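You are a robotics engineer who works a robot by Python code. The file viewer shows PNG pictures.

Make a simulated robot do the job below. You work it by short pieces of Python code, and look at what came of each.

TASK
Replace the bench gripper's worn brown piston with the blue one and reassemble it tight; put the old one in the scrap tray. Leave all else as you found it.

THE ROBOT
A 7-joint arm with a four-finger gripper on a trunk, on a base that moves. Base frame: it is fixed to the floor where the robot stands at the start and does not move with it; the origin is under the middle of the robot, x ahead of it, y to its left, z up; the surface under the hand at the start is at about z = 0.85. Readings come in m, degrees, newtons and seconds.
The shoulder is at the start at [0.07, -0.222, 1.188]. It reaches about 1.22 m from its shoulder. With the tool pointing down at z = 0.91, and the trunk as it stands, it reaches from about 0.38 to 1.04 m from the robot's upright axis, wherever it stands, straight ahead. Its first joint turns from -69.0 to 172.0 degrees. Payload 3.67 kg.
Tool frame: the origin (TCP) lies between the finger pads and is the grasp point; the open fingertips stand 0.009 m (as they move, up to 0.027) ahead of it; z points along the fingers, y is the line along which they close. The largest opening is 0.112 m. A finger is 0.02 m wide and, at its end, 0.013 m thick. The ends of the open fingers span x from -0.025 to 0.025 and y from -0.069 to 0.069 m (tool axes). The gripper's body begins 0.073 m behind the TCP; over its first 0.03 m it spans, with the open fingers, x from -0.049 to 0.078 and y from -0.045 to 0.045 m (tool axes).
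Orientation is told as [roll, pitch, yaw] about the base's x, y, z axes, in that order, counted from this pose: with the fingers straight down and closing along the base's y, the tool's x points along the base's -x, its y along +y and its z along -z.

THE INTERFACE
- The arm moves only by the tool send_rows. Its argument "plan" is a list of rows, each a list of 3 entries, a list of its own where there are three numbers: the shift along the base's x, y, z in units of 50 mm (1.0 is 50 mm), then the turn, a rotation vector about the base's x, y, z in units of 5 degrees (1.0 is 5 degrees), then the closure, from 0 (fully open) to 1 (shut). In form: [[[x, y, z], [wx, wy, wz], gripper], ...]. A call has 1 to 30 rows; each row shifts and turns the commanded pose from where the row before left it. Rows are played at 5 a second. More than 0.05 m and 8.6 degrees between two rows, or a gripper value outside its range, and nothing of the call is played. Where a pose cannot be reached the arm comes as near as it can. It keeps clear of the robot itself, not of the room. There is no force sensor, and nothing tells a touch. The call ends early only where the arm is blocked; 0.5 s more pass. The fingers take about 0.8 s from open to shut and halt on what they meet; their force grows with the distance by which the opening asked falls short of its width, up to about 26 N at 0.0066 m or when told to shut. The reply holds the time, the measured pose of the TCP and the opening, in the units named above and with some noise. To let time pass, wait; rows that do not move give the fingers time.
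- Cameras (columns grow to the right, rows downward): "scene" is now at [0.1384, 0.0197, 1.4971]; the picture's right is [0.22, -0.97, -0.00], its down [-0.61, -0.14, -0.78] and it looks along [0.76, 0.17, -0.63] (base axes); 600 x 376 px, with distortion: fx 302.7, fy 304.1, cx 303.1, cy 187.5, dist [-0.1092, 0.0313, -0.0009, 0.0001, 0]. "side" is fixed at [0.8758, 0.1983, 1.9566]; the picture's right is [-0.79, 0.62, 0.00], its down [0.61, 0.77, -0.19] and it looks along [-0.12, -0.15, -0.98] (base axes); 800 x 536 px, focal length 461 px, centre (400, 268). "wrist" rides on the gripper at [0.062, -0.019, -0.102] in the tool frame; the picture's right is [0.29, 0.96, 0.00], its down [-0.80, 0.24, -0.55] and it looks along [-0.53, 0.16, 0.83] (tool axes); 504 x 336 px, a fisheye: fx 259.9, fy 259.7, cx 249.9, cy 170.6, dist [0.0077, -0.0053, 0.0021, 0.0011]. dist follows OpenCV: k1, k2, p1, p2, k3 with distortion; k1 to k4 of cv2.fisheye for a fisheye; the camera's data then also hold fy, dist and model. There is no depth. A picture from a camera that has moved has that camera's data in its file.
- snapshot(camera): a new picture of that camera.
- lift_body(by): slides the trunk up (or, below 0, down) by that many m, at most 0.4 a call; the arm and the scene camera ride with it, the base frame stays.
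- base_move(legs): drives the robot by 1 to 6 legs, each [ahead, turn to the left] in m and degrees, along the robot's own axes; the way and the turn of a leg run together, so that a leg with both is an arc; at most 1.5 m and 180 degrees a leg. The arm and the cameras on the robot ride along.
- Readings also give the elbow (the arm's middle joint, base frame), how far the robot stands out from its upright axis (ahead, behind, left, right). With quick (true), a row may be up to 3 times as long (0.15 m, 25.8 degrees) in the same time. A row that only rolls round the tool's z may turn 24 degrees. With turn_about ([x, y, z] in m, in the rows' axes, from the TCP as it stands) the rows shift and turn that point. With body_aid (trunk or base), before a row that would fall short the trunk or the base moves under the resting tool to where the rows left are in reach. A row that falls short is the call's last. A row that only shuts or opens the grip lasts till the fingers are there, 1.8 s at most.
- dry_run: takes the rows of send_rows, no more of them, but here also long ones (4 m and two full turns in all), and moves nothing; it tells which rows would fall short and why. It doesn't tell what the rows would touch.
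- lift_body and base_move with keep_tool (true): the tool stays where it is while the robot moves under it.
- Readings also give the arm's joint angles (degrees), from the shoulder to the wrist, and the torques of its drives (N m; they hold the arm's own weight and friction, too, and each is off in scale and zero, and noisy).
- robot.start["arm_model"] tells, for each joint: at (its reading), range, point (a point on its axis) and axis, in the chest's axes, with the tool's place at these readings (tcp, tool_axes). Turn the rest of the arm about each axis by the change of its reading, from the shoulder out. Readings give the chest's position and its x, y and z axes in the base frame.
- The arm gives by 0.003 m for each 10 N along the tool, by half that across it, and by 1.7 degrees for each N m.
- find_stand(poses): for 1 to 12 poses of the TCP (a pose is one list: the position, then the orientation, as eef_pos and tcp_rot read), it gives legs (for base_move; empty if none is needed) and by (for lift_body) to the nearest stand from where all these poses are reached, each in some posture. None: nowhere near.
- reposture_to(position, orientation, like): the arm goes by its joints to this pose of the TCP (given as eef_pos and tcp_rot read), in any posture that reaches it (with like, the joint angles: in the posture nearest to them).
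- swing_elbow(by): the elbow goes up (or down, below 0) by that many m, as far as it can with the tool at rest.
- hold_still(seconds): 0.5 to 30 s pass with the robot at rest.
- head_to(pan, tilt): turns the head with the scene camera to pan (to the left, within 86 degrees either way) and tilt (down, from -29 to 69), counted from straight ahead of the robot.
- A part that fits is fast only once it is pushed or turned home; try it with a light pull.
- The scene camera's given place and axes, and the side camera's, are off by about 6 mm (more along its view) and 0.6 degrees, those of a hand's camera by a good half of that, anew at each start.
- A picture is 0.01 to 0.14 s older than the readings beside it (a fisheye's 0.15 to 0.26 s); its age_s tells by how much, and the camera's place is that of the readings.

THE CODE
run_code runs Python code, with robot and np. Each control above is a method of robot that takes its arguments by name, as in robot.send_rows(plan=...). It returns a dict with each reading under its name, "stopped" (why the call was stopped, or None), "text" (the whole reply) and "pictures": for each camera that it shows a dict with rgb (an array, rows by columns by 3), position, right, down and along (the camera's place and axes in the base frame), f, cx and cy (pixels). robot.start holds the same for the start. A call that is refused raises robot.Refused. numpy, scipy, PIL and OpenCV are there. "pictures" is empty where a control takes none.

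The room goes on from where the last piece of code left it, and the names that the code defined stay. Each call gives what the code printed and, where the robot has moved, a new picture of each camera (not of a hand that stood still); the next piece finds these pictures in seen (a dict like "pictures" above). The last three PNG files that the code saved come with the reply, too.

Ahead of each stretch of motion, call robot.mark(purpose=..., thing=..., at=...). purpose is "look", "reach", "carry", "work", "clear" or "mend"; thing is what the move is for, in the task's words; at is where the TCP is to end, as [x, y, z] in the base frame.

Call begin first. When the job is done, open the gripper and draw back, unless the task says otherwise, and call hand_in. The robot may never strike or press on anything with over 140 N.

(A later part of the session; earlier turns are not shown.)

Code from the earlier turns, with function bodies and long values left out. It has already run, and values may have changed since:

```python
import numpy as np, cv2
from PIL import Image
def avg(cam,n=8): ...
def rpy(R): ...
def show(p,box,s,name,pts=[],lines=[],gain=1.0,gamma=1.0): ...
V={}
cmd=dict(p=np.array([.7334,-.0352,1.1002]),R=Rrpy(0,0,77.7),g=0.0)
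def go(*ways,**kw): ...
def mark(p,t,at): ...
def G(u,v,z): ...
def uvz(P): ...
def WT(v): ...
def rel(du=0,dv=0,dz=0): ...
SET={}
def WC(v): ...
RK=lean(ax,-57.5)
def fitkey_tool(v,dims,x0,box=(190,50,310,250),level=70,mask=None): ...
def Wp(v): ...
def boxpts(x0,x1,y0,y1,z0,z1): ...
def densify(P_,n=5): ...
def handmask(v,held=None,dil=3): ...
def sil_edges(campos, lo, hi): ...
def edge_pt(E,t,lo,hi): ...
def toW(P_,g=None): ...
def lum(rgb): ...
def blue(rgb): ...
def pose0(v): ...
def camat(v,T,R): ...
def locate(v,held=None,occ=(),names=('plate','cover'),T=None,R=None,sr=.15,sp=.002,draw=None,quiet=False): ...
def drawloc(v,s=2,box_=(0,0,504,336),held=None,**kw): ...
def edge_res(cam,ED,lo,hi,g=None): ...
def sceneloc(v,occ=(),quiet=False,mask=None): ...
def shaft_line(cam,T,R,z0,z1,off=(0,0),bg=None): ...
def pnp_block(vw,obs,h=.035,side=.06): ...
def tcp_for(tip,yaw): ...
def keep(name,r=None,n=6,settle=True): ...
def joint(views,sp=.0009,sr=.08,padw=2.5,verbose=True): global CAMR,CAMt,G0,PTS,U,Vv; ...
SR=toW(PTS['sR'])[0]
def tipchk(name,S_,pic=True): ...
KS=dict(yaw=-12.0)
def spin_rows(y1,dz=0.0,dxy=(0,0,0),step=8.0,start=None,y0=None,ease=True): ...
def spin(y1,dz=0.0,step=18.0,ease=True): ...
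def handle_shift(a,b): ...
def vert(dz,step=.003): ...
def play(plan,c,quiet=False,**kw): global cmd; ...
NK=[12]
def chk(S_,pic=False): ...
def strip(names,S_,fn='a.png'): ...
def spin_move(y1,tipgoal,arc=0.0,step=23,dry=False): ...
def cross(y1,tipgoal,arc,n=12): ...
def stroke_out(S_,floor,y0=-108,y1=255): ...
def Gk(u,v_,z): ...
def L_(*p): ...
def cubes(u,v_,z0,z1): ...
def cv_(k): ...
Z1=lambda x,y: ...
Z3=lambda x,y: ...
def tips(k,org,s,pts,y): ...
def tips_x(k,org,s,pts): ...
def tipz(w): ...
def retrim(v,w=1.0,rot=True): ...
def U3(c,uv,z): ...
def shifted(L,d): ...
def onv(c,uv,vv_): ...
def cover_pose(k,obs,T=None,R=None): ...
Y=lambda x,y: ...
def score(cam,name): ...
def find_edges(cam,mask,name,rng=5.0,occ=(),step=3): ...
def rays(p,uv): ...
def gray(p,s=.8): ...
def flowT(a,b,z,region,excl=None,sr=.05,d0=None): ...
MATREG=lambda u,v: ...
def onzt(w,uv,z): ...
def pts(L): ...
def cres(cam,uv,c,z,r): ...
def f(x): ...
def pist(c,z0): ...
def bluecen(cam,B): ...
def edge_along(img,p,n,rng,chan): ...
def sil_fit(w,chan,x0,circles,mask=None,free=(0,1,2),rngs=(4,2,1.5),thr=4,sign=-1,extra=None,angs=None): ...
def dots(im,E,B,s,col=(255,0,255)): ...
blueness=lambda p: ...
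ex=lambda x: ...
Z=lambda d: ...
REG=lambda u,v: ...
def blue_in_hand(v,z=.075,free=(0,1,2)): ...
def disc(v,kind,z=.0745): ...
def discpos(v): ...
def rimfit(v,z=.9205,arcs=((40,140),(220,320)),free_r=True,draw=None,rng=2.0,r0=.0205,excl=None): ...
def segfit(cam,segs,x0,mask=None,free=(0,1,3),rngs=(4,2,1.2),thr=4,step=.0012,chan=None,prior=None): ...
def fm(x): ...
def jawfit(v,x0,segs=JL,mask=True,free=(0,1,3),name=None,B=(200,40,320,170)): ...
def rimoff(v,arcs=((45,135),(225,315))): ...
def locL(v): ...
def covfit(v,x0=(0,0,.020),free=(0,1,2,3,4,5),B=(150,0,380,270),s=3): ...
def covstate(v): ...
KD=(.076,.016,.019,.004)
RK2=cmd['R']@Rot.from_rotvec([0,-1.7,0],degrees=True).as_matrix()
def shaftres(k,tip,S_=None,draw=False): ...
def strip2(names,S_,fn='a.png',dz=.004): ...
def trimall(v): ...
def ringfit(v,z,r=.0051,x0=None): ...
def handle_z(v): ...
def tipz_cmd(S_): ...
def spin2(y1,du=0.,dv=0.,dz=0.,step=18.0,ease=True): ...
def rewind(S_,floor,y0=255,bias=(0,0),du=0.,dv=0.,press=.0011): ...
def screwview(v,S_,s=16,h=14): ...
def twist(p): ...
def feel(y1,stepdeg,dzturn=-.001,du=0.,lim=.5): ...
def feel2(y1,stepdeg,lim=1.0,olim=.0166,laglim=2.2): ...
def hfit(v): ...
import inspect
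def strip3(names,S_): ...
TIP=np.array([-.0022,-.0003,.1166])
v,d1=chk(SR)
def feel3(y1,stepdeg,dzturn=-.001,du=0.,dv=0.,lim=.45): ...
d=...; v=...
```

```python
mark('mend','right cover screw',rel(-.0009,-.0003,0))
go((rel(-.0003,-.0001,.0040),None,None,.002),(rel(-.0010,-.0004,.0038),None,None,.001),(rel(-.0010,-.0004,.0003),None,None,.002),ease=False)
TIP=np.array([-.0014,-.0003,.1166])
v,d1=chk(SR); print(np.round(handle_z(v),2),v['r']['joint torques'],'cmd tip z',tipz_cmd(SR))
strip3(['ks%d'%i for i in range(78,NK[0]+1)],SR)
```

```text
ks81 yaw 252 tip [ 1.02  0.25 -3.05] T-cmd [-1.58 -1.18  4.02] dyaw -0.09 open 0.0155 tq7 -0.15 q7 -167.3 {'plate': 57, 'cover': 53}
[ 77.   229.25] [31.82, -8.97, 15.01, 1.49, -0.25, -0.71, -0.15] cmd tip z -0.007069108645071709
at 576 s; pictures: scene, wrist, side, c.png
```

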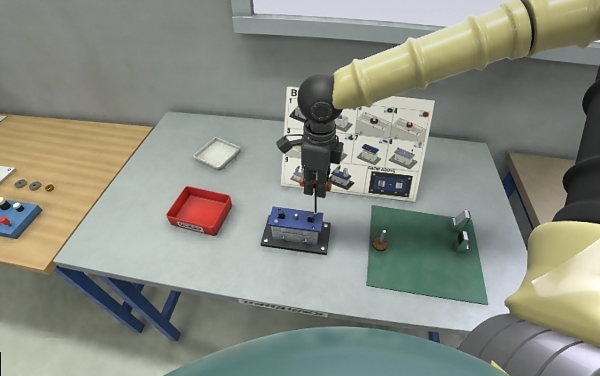

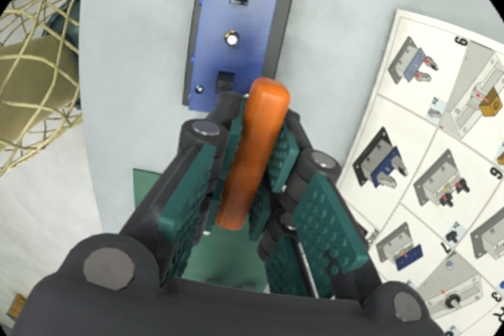

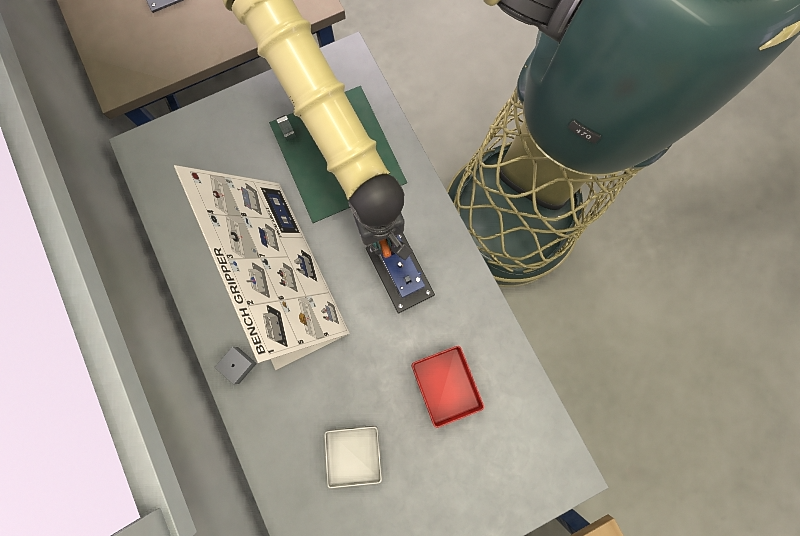

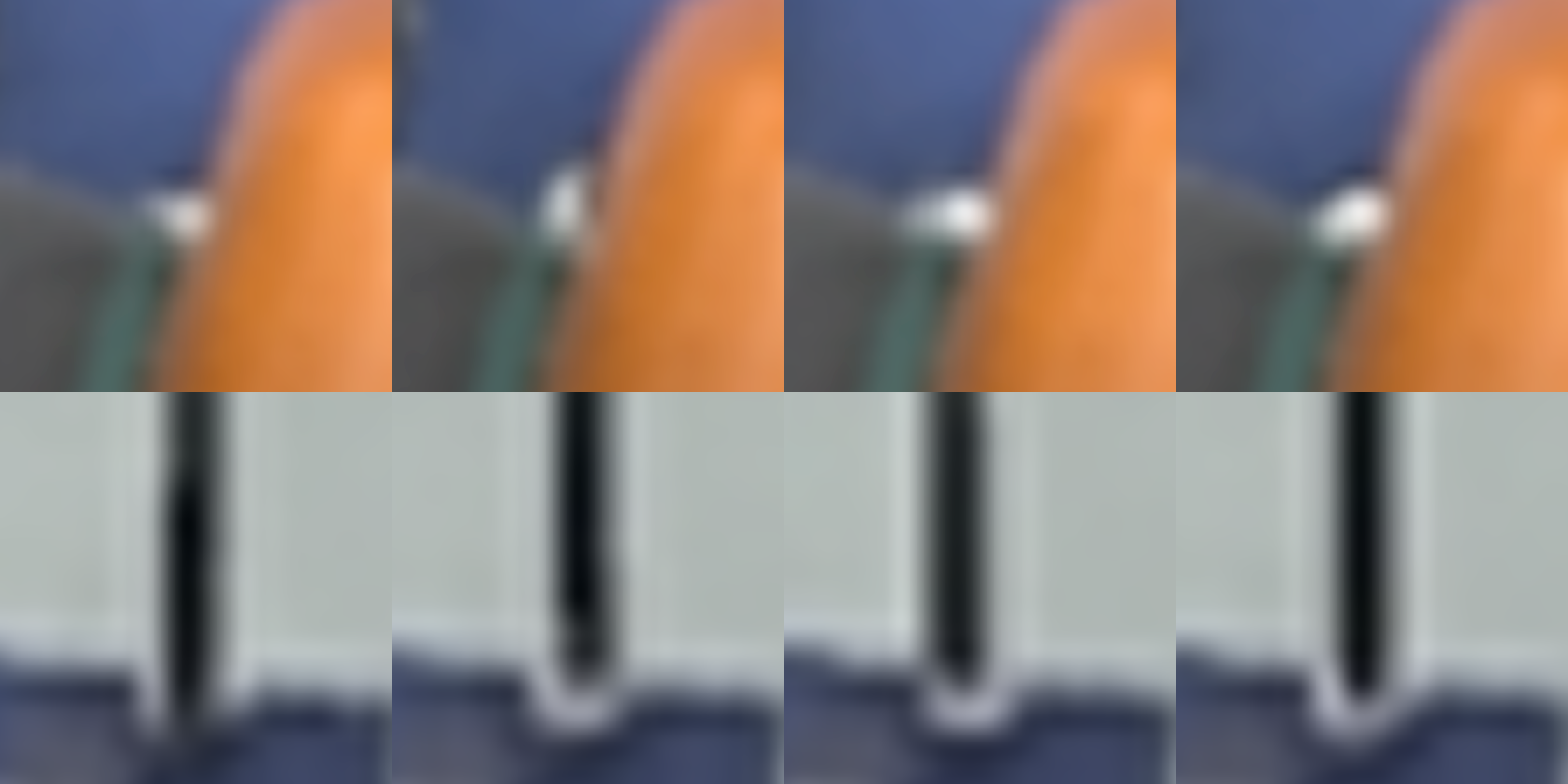

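```python
TIP=np.array([-.0021,-.0003,.1166])
mark('work','right cover screw',rel(0,0,-.001))
print(feel3(-108,45,dzturn=-.0012,du=-.0014,dv=-.0008))
v,d=chk(SR); print(np.round(handle_z(v),2),'cmd tip z',tipz_cmd(SR))
strip3(['ks%d'%i for i in range(80,NK[0]+1)],SR)
```

```text
yaw 207 tq7 -0.1 lag 0.0 open 0.0155 twist [268.94, 230.19] 38.75 z -2.7
   yaw 162 tq7 -0.1 lag 0.1 open 0.0155 twist [269.19, 230.75] 38.44 z -2.3
   yaw 117 tq7 -0.28 lag 0.2 open 0.0155 twist [269.33, 230.33] 39.0 z -2.1
   yaw 72 tq7 -0.21 lag 0.1 open 0.0155 twist [268.94, 230.44] 38.5 z -2.2
   yaw 27 tq7 0.3 lag 0.0 open 0.0155 twist [268.83, 230.16] 38.67 z -2.3
   yaw -18 tq7 -0.04 lag 0.2 open 0.0155 twist [269.01, 230.21] 38.8 z -3.0
   yaw -63 tq7 -0.22 lag -0.1 open 0.0155 twist [269.25, 230.38] 38.87 z -3.0
   yaw -108 tq7 -0.11 lag -0.2 open 0.0155 twist [269.0, 230.18] 38.82 z -3.1
False
  ks82 yaw -108 tip [-0.41  0.54 -4.19] T-cmd [-1.47  0.61  4.09] dyaw -0.12 open 0.0155 tq7 -0.1 q7 152.8 {'plate': 57, 'cover': 53}
[ 77.   229.25] cmd tip z -0.008269108645070689
at 585 s; pictures: scene, wrist, side, c.png
```

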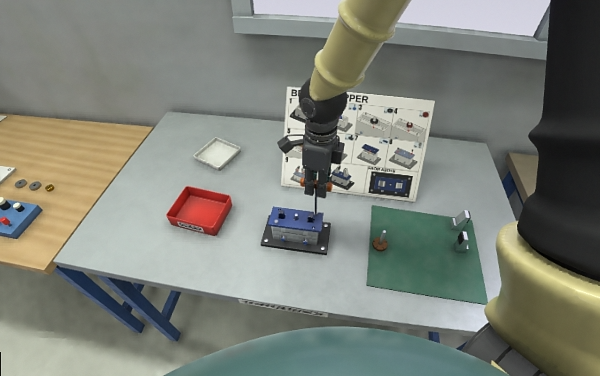

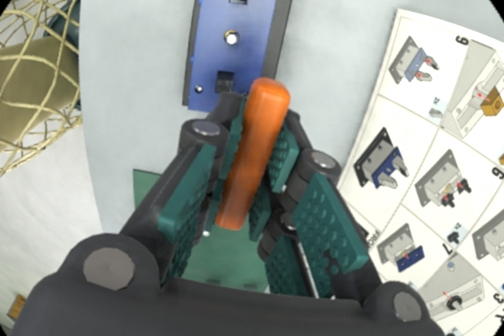

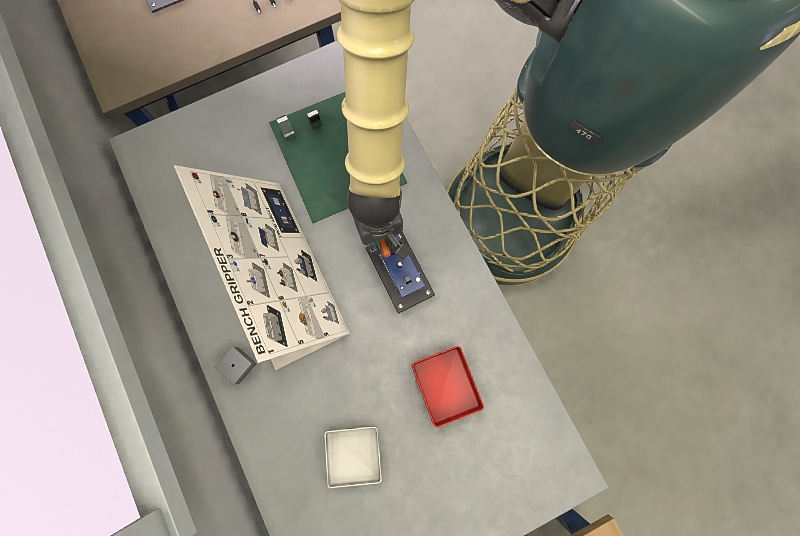

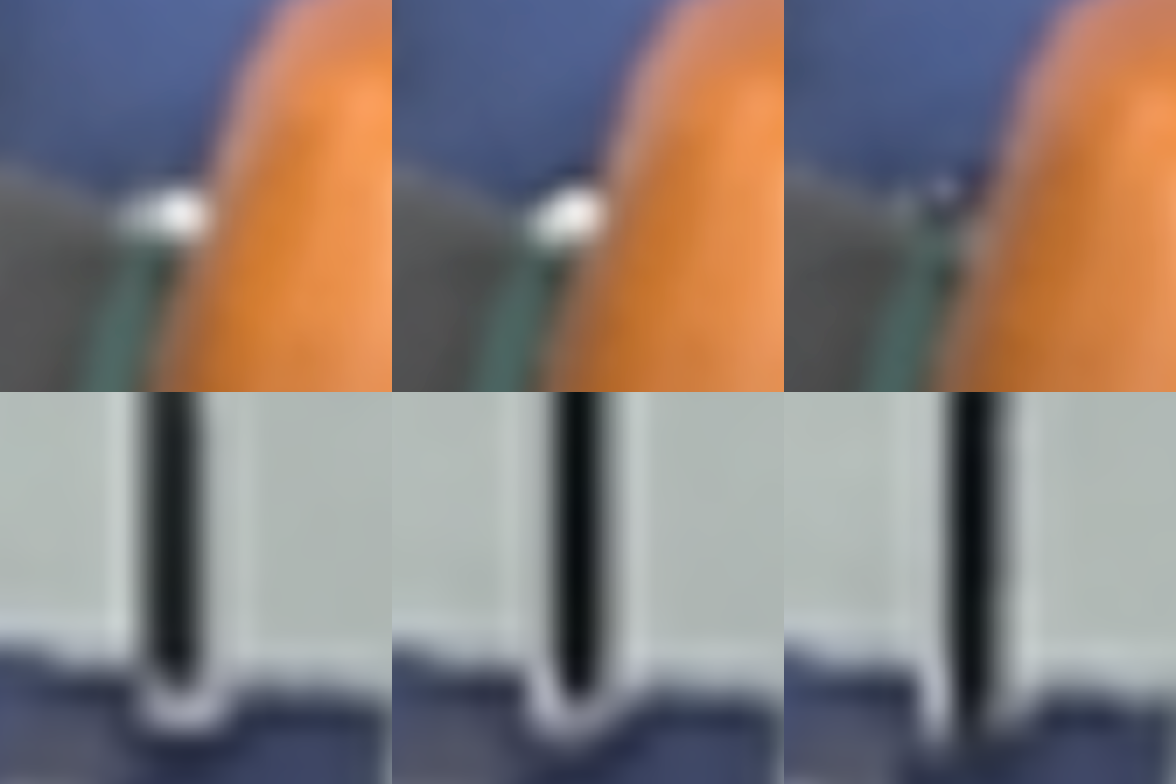

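```python
vert(-.0042+.0040-tipz_cmd(SR),.004); spin2(252,du=.0016,dv=.0010,step=23)
v,d=chk(SR); print(np.round(handle_z(v),2)); shaftres('ks%d'%NK[0],TIP)
print('ring',ringfit(v,TIP[2]+d[2],x0=TIP[0]))
strip3(['ks79','ks81','ks82','ks%d'%NK[0]],SR)
```

```text
ks83 yaw 252 tip [-1.18  2.17  3.37] T-cmd [-2.58  1.07  3.56] dyaw 0.13 open 0.0155 tq7 -0.05 q7 -168.3 {'plate': 56, 'cover': 57}
[ 77.   229.25]
ks83 yaw -108 right in tool [-0.96  0.27  0.  ] res mm by depth [(47, np.float64(-1.6)), (54, np.float64(-2.8)), (61, np.float64(-2.5)), (69, np.float64(-2.3)), (77, np.float64(-2.0)), (84, np.float64(-1.8)), (92, np.float64(-1.6))] med -2.07
ring ([-3.17, -1.25], 17, 0.04)
at 590 s; pictures: scene, wrist, side, c.png
```

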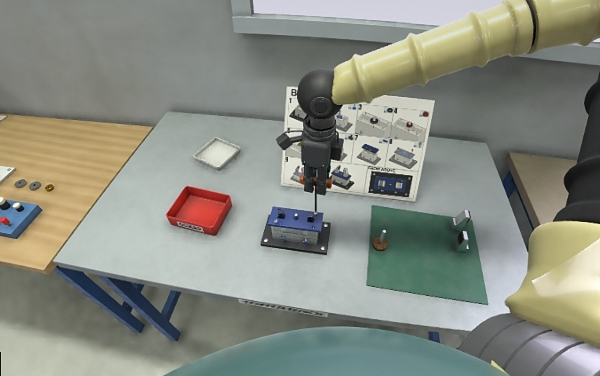

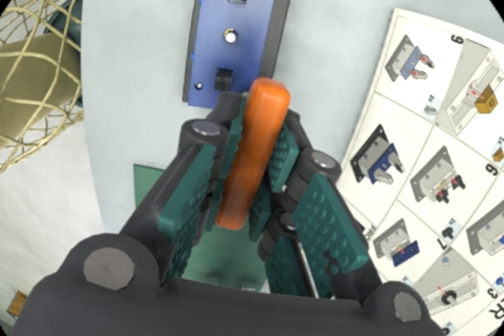

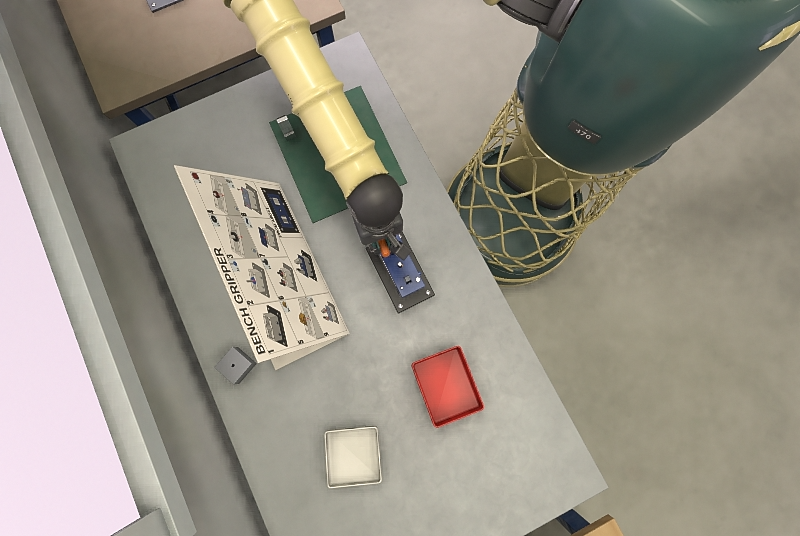

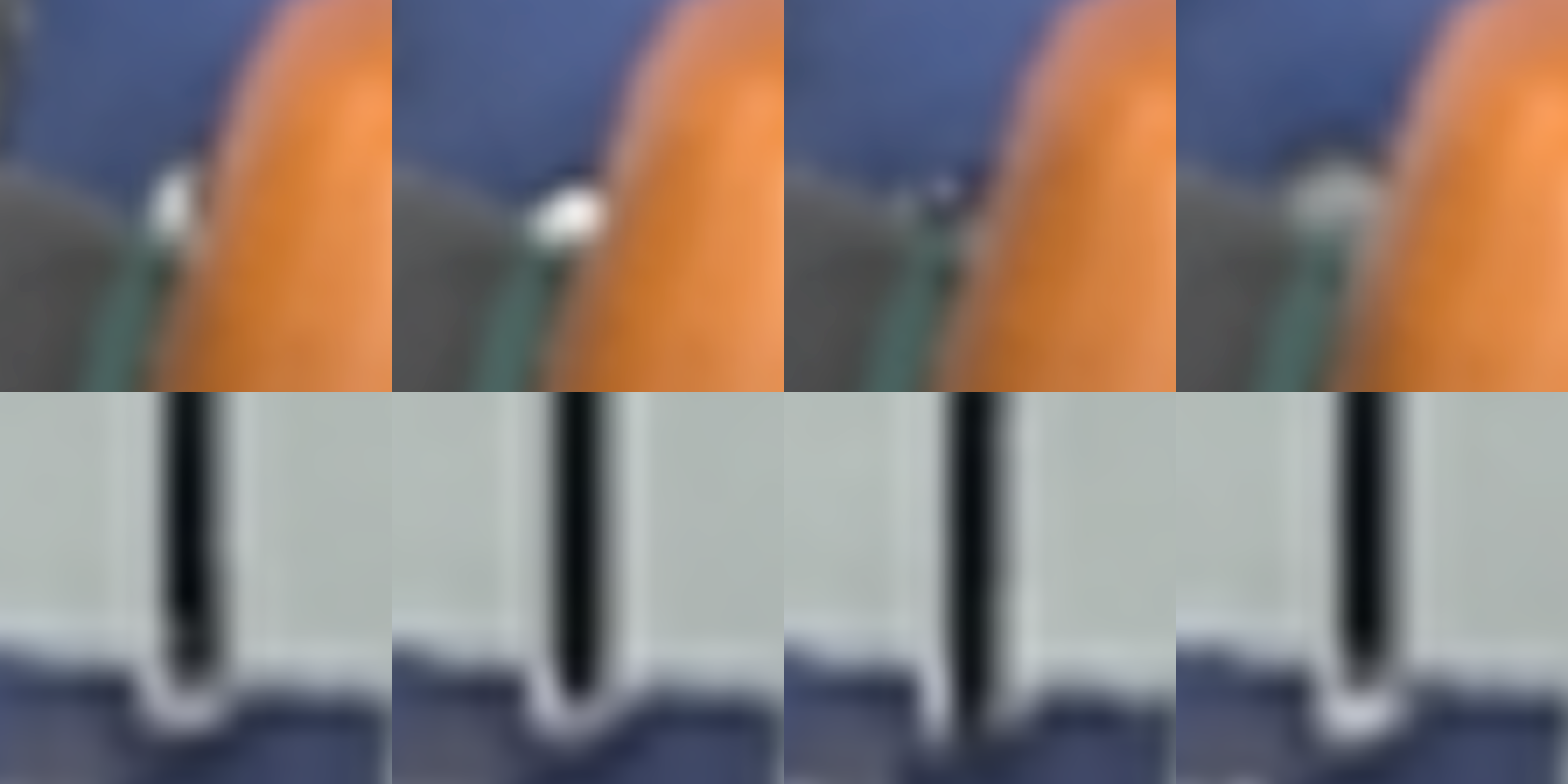

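```python
go((rel(.0009,-.0021,-.0015),None,None,.002),(rel(.0009,-.0021,-.0042-.0010-d[2]),None,None,.0025),ease=False)
v,d1=chk(SR); print(np.round(handle_z(v),2),v['r']['joint torques'],'cmd tip z',tipz_cmd(SR))
if d1[2]<-.003:
    print(feel3(100,30,dzturn=-.001,du=-.0014,dv=-.0008))
    v,d=chk(SR); print(np.round(handle_z(v),2),'cmd tip z',tipz_cmd(SR))
strip3(['ks%d'%i for i in range(82,NK[0]+1)],SR)
```

```text
ks84 yaw 252 tip [-1.19  0.61 -4.2 ] T-cmd [-2.79  1.45  4.55] dyaw 0.06 open 0.0155 tq7 -0.12 q7 -167.7 {'plate': 56, 'cover': 53}
[ 77.   229.25] [32.22, -9.14, 14.36, 1.51, -0.48, -0.19, -0.12] cmd tip z -0.008768433322991709
   yaw 222 tq7 0.04 lag 0.5 open 0.0155 twist [268.99, 230.16] 38.83 z -2.9
   yaw 192 tq7 0.2 lag 0.9 open 0.0163 twist [268.81, 230.34] 38.47 z -3.4
True
  ks85 yaw 192 tip [-0.11  0.85 -2.99] T-cmd [-2.04  2.2   5.92] dyaw 1.00 open 0.0163 tq7 0.36 q7 -109.4 {'plate': 39, 'cover': 85}
[ 76.75 228.75] cmd tip z -0.008935099989658135
at 594 s; pictures: scene, wrist, side, c.png
```

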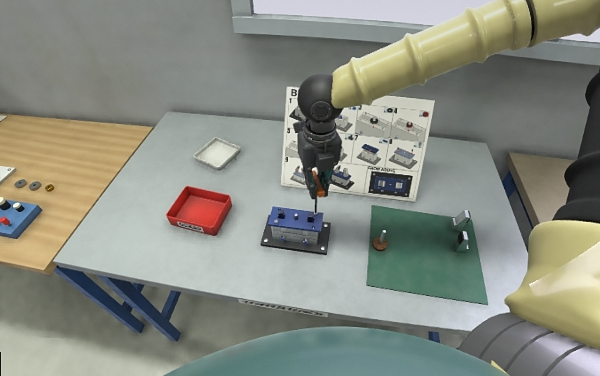

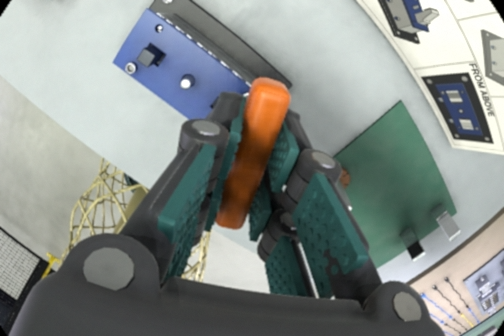

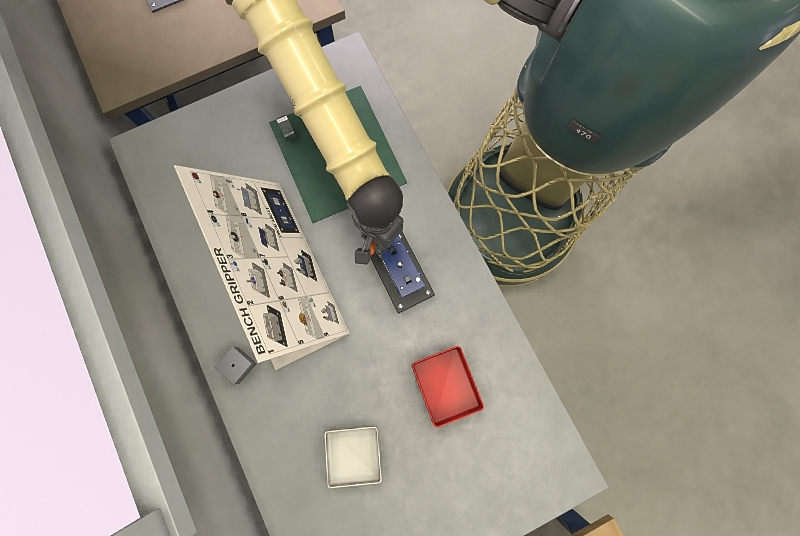

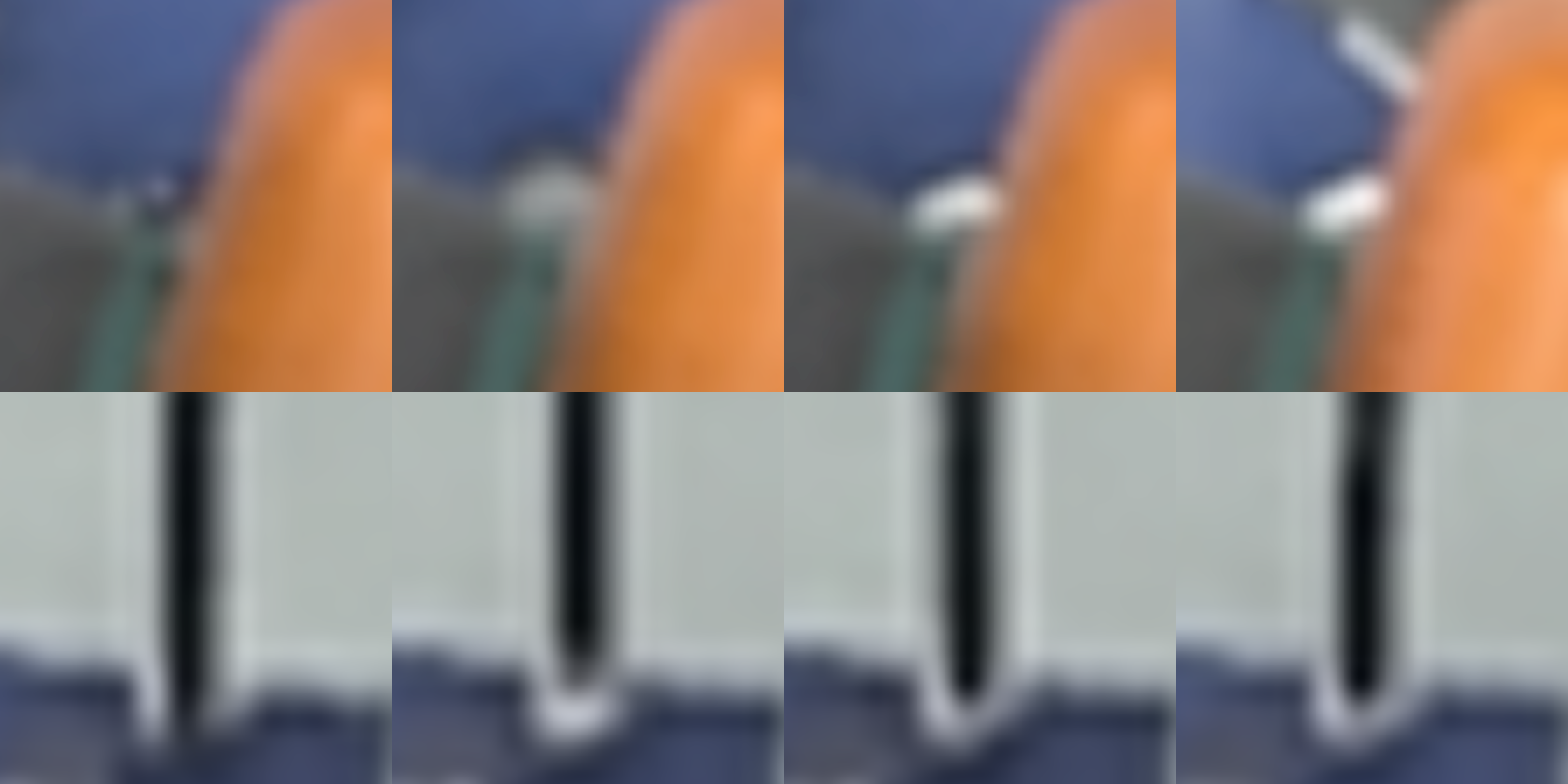

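```python
print(feel2(144,9,lim=1.05,olim=.0174,laglim=2.4))
v,d=chk(SR); print(np.round(handle_z(v),2),'cmd tip z',tipz_cmd(SR))
Image.fromarray(np.hstack([show(WT(V[k]),(170,60,340,260),3,None) for k in ['ks84','ks85','ks%d'%NK[0],'ks68']])).save('a.png')
```

```text
yaw 183 tq [-0.18, -0.79, 0.56] lag 1.0 open 0.0163 twist 38.43 z -3.4
   yaw 174 tq [0.04, -0.58, 0.5] lag 1.4 open 0.0163 twist 38.29 z -3.4
   yaw 165 tq [-0.2, -0.58, 0.65] lag 1.6 open 0.0163 twist 38.67 z -3.4
   yaw 156 tq [-0.09, -0.92, 0.6] lag 1.6 open 0.0163 twist 37.4 z -2.8
   yaw 147 tq [0.02, -1.21, 0.81] lag 1.9 open 0.0165 twist 37.54 z -2.8
   yaw 144 tq [0.0, -1.24, 0.56] lag 1.8 open 0.0165 twist 37.56 z -2.8
False
  ks86 yaw 144 tip [ 0.11  0.4  -3.49] T-cmd [-0.9   0.87  5.45] dyaw 1.60 open 0.0165 tq7 1.03 q7 -62.2 {'plate': 64, 'cover': 35}
[ 76.75 230.5 ] cmd tip z -0.008935099989658135
at 598 s; pictures: scene, wrist, side
```

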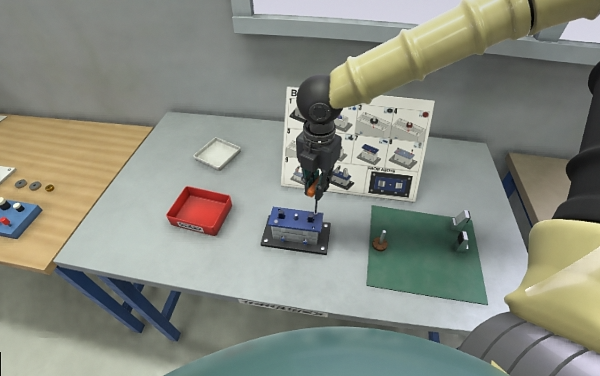

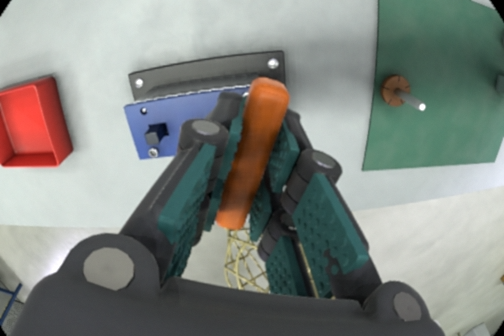

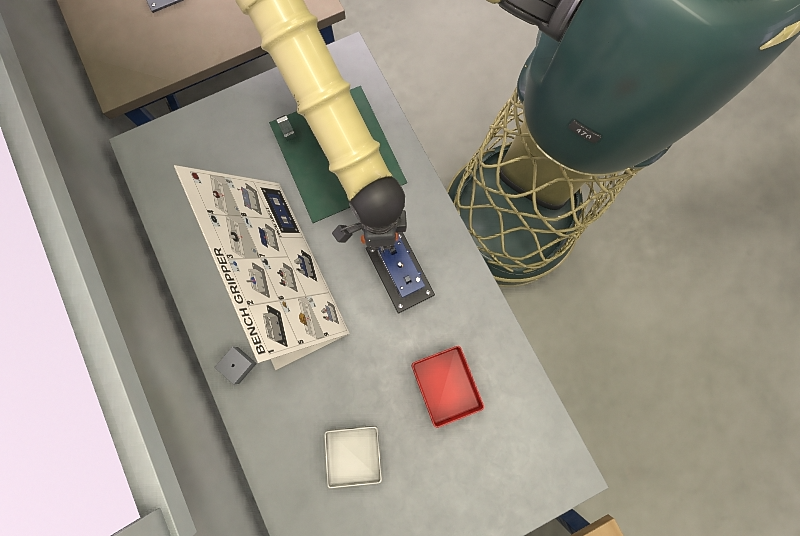

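```python
def feel4(y1,stepdeg,lim=1.2,olim=.0174,laglim=2.6):
    while KS['yaw']>y1+1e-6:
        y=max(y1,KS['yaw']-stepdeg); r=spin2(y,step=10,ease=False)
        ps=[robot.snapshot(camera='wrist') for _ in range(1)]
        tq=r['joint torques'][6]; dy=(r['tcp_rot'][2]-y+180)%360-180
        tw=twist(avg('wrist',3))
        print('   yaw',round(y),'tq',r['joint torques'][4:],'lag %.1f'%dy,'open',r['opening'],'twist',tw,round(tw[0]-tw[1],2),'z %.1f'%((r['eef_pos'][2]-TIP[2]-.9336)*1e3))
        if abs(tq)>lim or r['opening']>olim or dy>laglim: return True
    return False
for k in ['ks65','ks66','ks67','ks68','ks84','ks85','ks86']:
    tw=twist(V[k]['w']); print(k,tw,round(tw[0]-tw[1],2),V[k]['r']['opening'],V[k]['r']['tcp_rot'],round(rpy(V[k]['cmd']['R'])[2],1))
print(feel4(132,6))
```

```text
ks65 [269.32, 230.88] 38.44 0.0158 [0.6, 0.8, -105.2] -105.0
ks66 [268.56, 230.75] 37.81 0.0158 [-0.1, 0.5, -164.2] -165.0
ks67 [268.45, 231.35] 37.1 0.016 [0.1, 0.4, 156.7] 155.0
ks68 [268.28, 231.85] 36.43 0.0167 [-0.1, 0.4, 148.9] 147.0
ks84 [269.15, 230.28] 38.87 0.0155 [0.3, -0.2, -108.0] -108.0
ks85 [268.65, 230.31] 38.34 0.0163 [0.0, 0.3, -167.0] -168.0
ks86 [268.11, 230.58] 37.53 0.0165 [0.1, 0.9, 145.5] 144.0
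   yaw 138 tq [-0.04, -0.84, 0.98] lag 2.0 open 0.0165 twist [268.1, 230.78] 37.32 z -2.8
   yaw 132 tq [0.26, -1.01, 1.0] lag 2.2 open 0.0165 twist [268.09, 230.87] 37.22 z -2.8
False
at 599 s; pictures: scene, wrist, side
```

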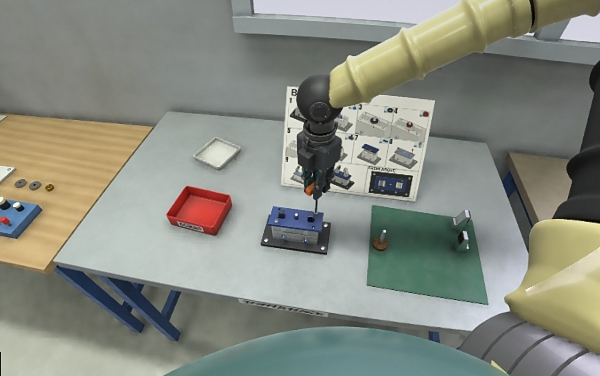

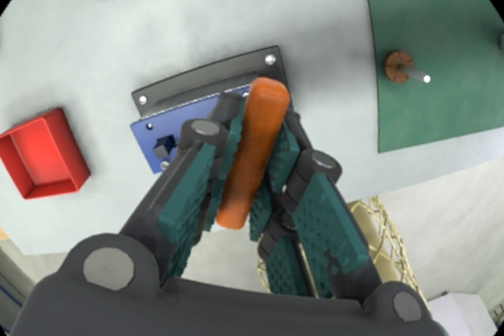

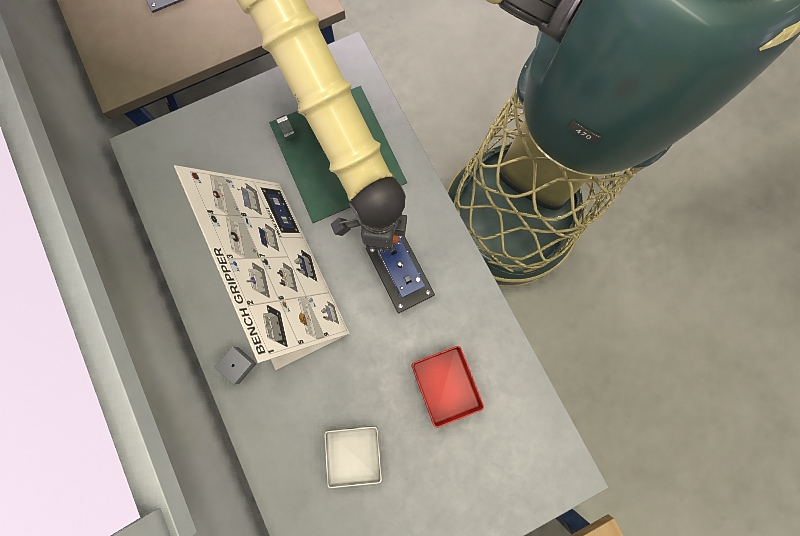

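```python
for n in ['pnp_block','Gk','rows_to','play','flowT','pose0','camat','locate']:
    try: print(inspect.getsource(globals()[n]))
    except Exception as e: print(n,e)
print(SET.keys()); print(SET['key3'],np.round(rpy(RK2),2),np.round(rpy(RK),2))
for k in [k for k in V if k.startswith('k') and not k.startswith('ks')]:
    v=V[k]; print(k,v['r']['eef_pos'],v['r']['tcp_rot'],v['r']['opening'],'cmd',np.round(v['cmd']['p'],4),v['r']['joint angles'])
r=V['ks86']['r']; print(r['eef_pos'],V['ks86']['cmd']['p'])
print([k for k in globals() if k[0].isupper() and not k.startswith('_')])
```

```text
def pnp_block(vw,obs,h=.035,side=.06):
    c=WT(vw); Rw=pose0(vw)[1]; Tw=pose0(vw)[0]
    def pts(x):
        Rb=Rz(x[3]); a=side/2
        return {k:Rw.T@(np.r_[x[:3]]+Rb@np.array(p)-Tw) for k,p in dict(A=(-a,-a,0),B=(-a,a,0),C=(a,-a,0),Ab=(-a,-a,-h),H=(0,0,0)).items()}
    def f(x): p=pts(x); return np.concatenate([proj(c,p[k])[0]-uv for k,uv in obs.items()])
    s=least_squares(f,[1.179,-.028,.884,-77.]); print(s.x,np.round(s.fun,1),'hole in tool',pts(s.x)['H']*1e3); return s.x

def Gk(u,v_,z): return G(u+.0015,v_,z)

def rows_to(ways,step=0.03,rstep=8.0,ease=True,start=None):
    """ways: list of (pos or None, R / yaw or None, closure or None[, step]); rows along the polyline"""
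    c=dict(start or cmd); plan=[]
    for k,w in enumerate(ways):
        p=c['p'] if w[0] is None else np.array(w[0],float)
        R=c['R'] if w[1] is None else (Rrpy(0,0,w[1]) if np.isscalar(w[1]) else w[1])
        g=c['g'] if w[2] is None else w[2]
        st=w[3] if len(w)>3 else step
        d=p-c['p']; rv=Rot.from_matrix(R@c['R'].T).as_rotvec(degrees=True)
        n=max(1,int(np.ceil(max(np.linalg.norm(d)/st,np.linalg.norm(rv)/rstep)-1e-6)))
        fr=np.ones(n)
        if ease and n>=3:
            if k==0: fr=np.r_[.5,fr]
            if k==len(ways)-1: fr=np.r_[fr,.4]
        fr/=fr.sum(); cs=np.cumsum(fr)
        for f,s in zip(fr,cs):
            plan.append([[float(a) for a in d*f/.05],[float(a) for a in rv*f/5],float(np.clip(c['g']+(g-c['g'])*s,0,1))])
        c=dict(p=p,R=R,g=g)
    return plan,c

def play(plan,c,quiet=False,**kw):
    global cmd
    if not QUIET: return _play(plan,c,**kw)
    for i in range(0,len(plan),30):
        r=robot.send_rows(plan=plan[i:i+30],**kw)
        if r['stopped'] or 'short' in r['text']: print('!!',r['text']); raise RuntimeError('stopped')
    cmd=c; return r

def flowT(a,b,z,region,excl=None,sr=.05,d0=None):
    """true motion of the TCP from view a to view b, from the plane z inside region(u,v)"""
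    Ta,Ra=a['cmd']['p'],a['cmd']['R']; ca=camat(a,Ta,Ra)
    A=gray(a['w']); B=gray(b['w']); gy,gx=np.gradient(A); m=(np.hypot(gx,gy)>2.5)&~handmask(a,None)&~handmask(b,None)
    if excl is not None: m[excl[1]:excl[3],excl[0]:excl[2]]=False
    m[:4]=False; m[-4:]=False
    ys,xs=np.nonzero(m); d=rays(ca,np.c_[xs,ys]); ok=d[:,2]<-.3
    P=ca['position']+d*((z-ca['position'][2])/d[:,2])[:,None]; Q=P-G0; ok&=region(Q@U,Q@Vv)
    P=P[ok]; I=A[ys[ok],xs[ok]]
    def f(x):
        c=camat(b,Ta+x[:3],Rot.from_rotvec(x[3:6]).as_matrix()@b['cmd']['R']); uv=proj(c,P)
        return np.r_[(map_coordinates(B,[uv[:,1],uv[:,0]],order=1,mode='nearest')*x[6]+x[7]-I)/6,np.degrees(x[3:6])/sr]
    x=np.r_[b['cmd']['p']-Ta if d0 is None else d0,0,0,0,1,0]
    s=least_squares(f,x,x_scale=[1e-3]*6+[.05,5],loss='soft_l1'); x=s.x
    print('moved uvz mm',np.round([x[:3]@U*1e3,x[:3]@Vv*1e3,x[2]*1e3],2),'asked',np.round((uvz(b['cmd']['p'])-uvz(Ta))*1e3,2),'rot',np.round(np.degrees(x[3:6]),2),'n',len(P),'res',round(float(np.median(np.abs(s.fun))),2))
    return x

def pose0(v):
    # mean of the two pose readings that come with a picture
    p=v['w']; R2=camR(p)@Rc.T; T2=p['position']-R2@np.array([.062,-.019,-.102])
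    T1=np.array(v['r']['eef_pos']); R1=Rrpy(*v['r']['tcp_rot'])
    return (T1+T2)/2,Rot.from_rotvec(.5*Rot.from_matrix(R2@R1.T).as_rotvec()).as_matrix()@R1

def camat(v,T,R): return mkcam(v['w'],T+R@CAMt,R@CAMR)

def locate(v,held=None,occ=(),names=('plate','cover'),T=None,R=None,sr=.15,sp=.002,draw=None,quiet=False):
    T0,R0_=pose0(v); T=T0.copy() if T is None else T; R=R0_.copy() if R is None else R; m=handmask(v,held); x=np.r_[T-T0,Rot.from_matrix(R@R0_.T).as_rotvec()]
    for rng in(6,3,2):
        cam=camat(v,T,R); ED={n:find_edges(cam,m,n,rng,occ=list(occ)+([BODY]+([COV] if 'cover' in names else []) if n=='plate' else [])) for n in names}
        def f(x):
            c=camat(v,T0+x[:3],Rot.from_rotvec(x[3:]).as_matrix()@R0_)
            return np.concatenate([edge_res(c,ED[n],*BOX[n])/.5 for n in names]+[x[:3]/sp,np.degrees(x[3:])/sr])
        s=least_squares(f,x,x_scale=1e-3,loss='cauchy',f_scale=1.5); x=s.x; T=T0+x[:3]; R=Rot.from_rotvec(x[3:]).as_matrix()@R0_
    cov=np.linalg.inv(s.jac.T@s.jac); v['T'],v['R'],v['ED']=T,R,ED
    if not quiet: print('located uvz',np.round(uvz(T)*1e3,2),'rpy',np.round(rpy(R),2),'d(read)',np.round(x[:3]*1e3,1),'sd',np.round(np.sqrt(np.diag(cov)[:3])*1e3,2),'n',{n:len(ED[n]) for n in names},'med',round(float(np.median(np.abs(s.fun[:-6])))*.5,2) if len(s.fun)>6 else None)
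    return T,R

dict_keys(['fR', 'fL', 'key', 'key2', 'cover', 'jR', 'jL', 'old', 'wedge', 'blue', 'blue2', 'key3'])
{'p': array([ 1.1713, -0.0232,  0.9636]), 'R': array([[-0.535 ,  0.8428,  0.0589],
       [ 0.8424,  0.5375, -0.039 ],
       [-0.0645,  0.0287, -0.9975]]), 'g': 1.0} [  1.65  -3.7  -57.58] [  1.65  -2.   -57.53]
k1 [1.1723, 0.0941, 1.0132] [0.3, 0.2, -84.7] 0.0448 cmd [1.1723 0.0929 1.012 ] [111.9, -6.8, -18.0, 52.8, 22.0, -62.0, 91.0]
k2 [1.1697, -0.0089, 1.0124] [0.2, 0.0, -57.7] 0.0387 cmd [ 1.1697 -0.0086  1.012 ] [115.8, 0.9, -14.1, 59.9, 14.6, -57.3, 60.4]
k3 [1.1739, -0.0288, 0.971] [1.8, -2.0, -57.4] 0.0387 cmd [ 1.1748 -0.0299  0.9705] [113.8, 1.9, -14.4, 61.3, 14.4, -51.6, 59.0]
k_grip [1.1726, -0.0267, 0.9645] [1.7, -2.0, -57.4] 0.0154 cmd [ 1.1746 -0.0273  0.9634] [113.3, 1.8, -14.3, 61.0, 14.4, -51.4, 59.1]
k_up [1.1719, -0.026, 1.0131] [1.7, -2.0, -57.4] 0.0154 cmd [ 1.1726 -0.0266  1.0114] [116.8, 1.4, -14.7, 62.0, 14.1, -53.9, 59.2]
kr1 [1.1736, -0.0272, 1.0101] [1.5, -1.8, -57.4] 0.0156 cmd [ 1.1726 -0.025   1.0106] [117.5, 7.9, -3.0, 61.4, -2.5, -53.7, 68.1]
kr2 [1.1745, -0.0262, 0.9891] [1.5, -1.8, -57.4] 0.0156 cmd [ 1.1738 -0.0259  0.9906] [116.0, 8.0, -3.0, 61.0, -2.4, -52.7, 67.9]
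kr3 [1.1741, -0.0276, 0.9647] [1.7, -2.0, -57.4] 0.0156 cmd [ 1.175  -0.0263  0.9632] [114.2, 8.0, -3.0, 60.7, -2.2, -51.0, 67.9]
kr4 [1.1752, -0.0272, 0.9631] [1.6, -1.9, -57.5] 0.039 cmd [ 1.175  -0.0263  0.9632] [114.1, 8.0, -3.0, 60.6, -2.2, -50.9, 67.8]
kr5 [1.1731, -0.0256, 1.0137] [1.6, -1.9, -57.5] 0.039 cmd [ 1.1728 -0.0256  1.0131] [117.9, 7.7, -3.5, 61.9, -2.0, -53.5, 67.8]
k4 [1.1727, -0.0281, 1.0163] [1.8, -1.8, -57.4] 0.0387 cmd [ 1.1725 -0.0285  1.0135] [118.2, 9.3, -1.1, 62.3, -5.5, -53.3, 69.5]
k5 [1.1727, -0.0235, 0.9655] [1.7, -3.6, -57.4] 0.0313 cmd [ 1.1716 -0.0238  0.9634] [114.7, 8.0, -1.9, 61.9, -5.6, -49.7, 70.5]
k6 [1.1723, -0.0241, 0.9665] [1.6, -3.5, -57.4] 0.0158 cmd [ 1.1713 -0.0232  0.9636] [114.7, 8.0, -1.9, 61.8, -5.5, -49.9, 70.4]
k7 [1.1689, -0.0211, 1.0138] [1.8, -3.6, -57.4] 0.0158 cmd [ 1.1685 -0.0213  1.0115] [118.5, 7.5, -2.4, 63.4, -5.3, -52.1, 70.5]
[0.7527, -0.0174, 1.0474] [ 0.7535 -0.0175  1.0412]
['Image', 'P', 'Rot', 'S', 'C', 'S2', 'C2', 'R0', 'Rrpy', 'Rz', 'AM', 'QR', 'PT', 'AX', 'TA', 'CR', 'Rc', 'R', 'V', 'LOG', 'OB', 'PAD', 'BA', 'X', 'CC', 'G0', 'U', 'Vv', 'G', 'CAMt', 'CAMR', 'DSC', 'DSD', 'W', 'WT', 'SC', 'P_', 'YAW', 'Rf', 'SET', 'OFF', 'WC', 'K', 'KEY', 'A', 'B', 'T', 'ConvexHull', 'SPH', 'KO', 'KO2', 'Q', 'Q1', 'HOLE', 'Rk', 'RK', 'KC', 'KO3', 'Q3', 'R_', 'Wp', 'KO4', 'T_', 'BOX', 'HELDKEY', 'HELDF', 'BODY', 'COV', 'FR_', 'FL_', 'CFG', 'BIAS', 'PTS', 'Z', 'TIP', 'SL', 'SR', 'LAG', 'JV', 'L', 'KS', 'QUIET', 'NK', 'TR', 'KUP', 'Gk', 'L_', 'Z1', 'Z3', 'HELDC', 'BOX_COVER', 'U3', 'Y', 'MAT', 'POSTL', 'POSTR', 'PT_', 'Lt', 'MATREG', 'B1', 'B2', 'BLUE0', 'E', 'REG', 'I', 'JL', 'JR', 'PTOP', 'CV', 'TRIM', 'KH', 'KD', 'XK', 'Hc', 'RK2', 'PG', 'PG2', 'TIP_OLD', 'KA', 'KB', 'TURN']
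at 599 s; pictures: none, as the robot has not moved
```

```python
mark('work','right cover screw',rel(dz=.012))
spin2(137,dz=.0012,ease=False)
cmd['p']=rel(-.0015,.0008,.0036)
hov=np.array([1.1689,-.0211,1.0165])
mark('carry','hex key',hov)
r=go((rel(dz=.008),None,None,.004),(rel(dz=.030),None,None,.012),(G(.085,0,1.080),105,None,.025),(G(.15,.11,1.078),50,None),(G(.195,.25,1.058),-10,None),ease=False)
print(r['eef_pos'],np.round(cmd['p'],4),r['tcp_rot'],r['opening'])
r=go((G(.17,.385,1.042),-55,None),(Gk(.085,.425,1.032),-60,None,.025),(hov+[0,0,.008],RK2,None,.02),(hov,None,None,.006))
v=keep('kq1'); print(v['r']['eef_pos'],np.round(cmd['p'],4),v['r']['tcp_rot'],v['r']['opening'],np.round(handle_z(v),2))
Image.fromarray(np.hstack([show(WT(V[k]),(150,20,350,260),4,None) for k in ['k7','kq1']])).save('a.png')
```

```text
[1.0247, 0.1738, 1.0599] [1.0258 0.1728 1.058 ] [0.0, 0.5, -9.8] 0.0161
[1.1672, -0.0204, 1.017] [ 1.1689 -0.0211  1.0165] [2.0, -3.5, -57.1] 0.0161 [ 75.25 217.25]
at 609 s; pictures: scene, wrist, side, a.png
```

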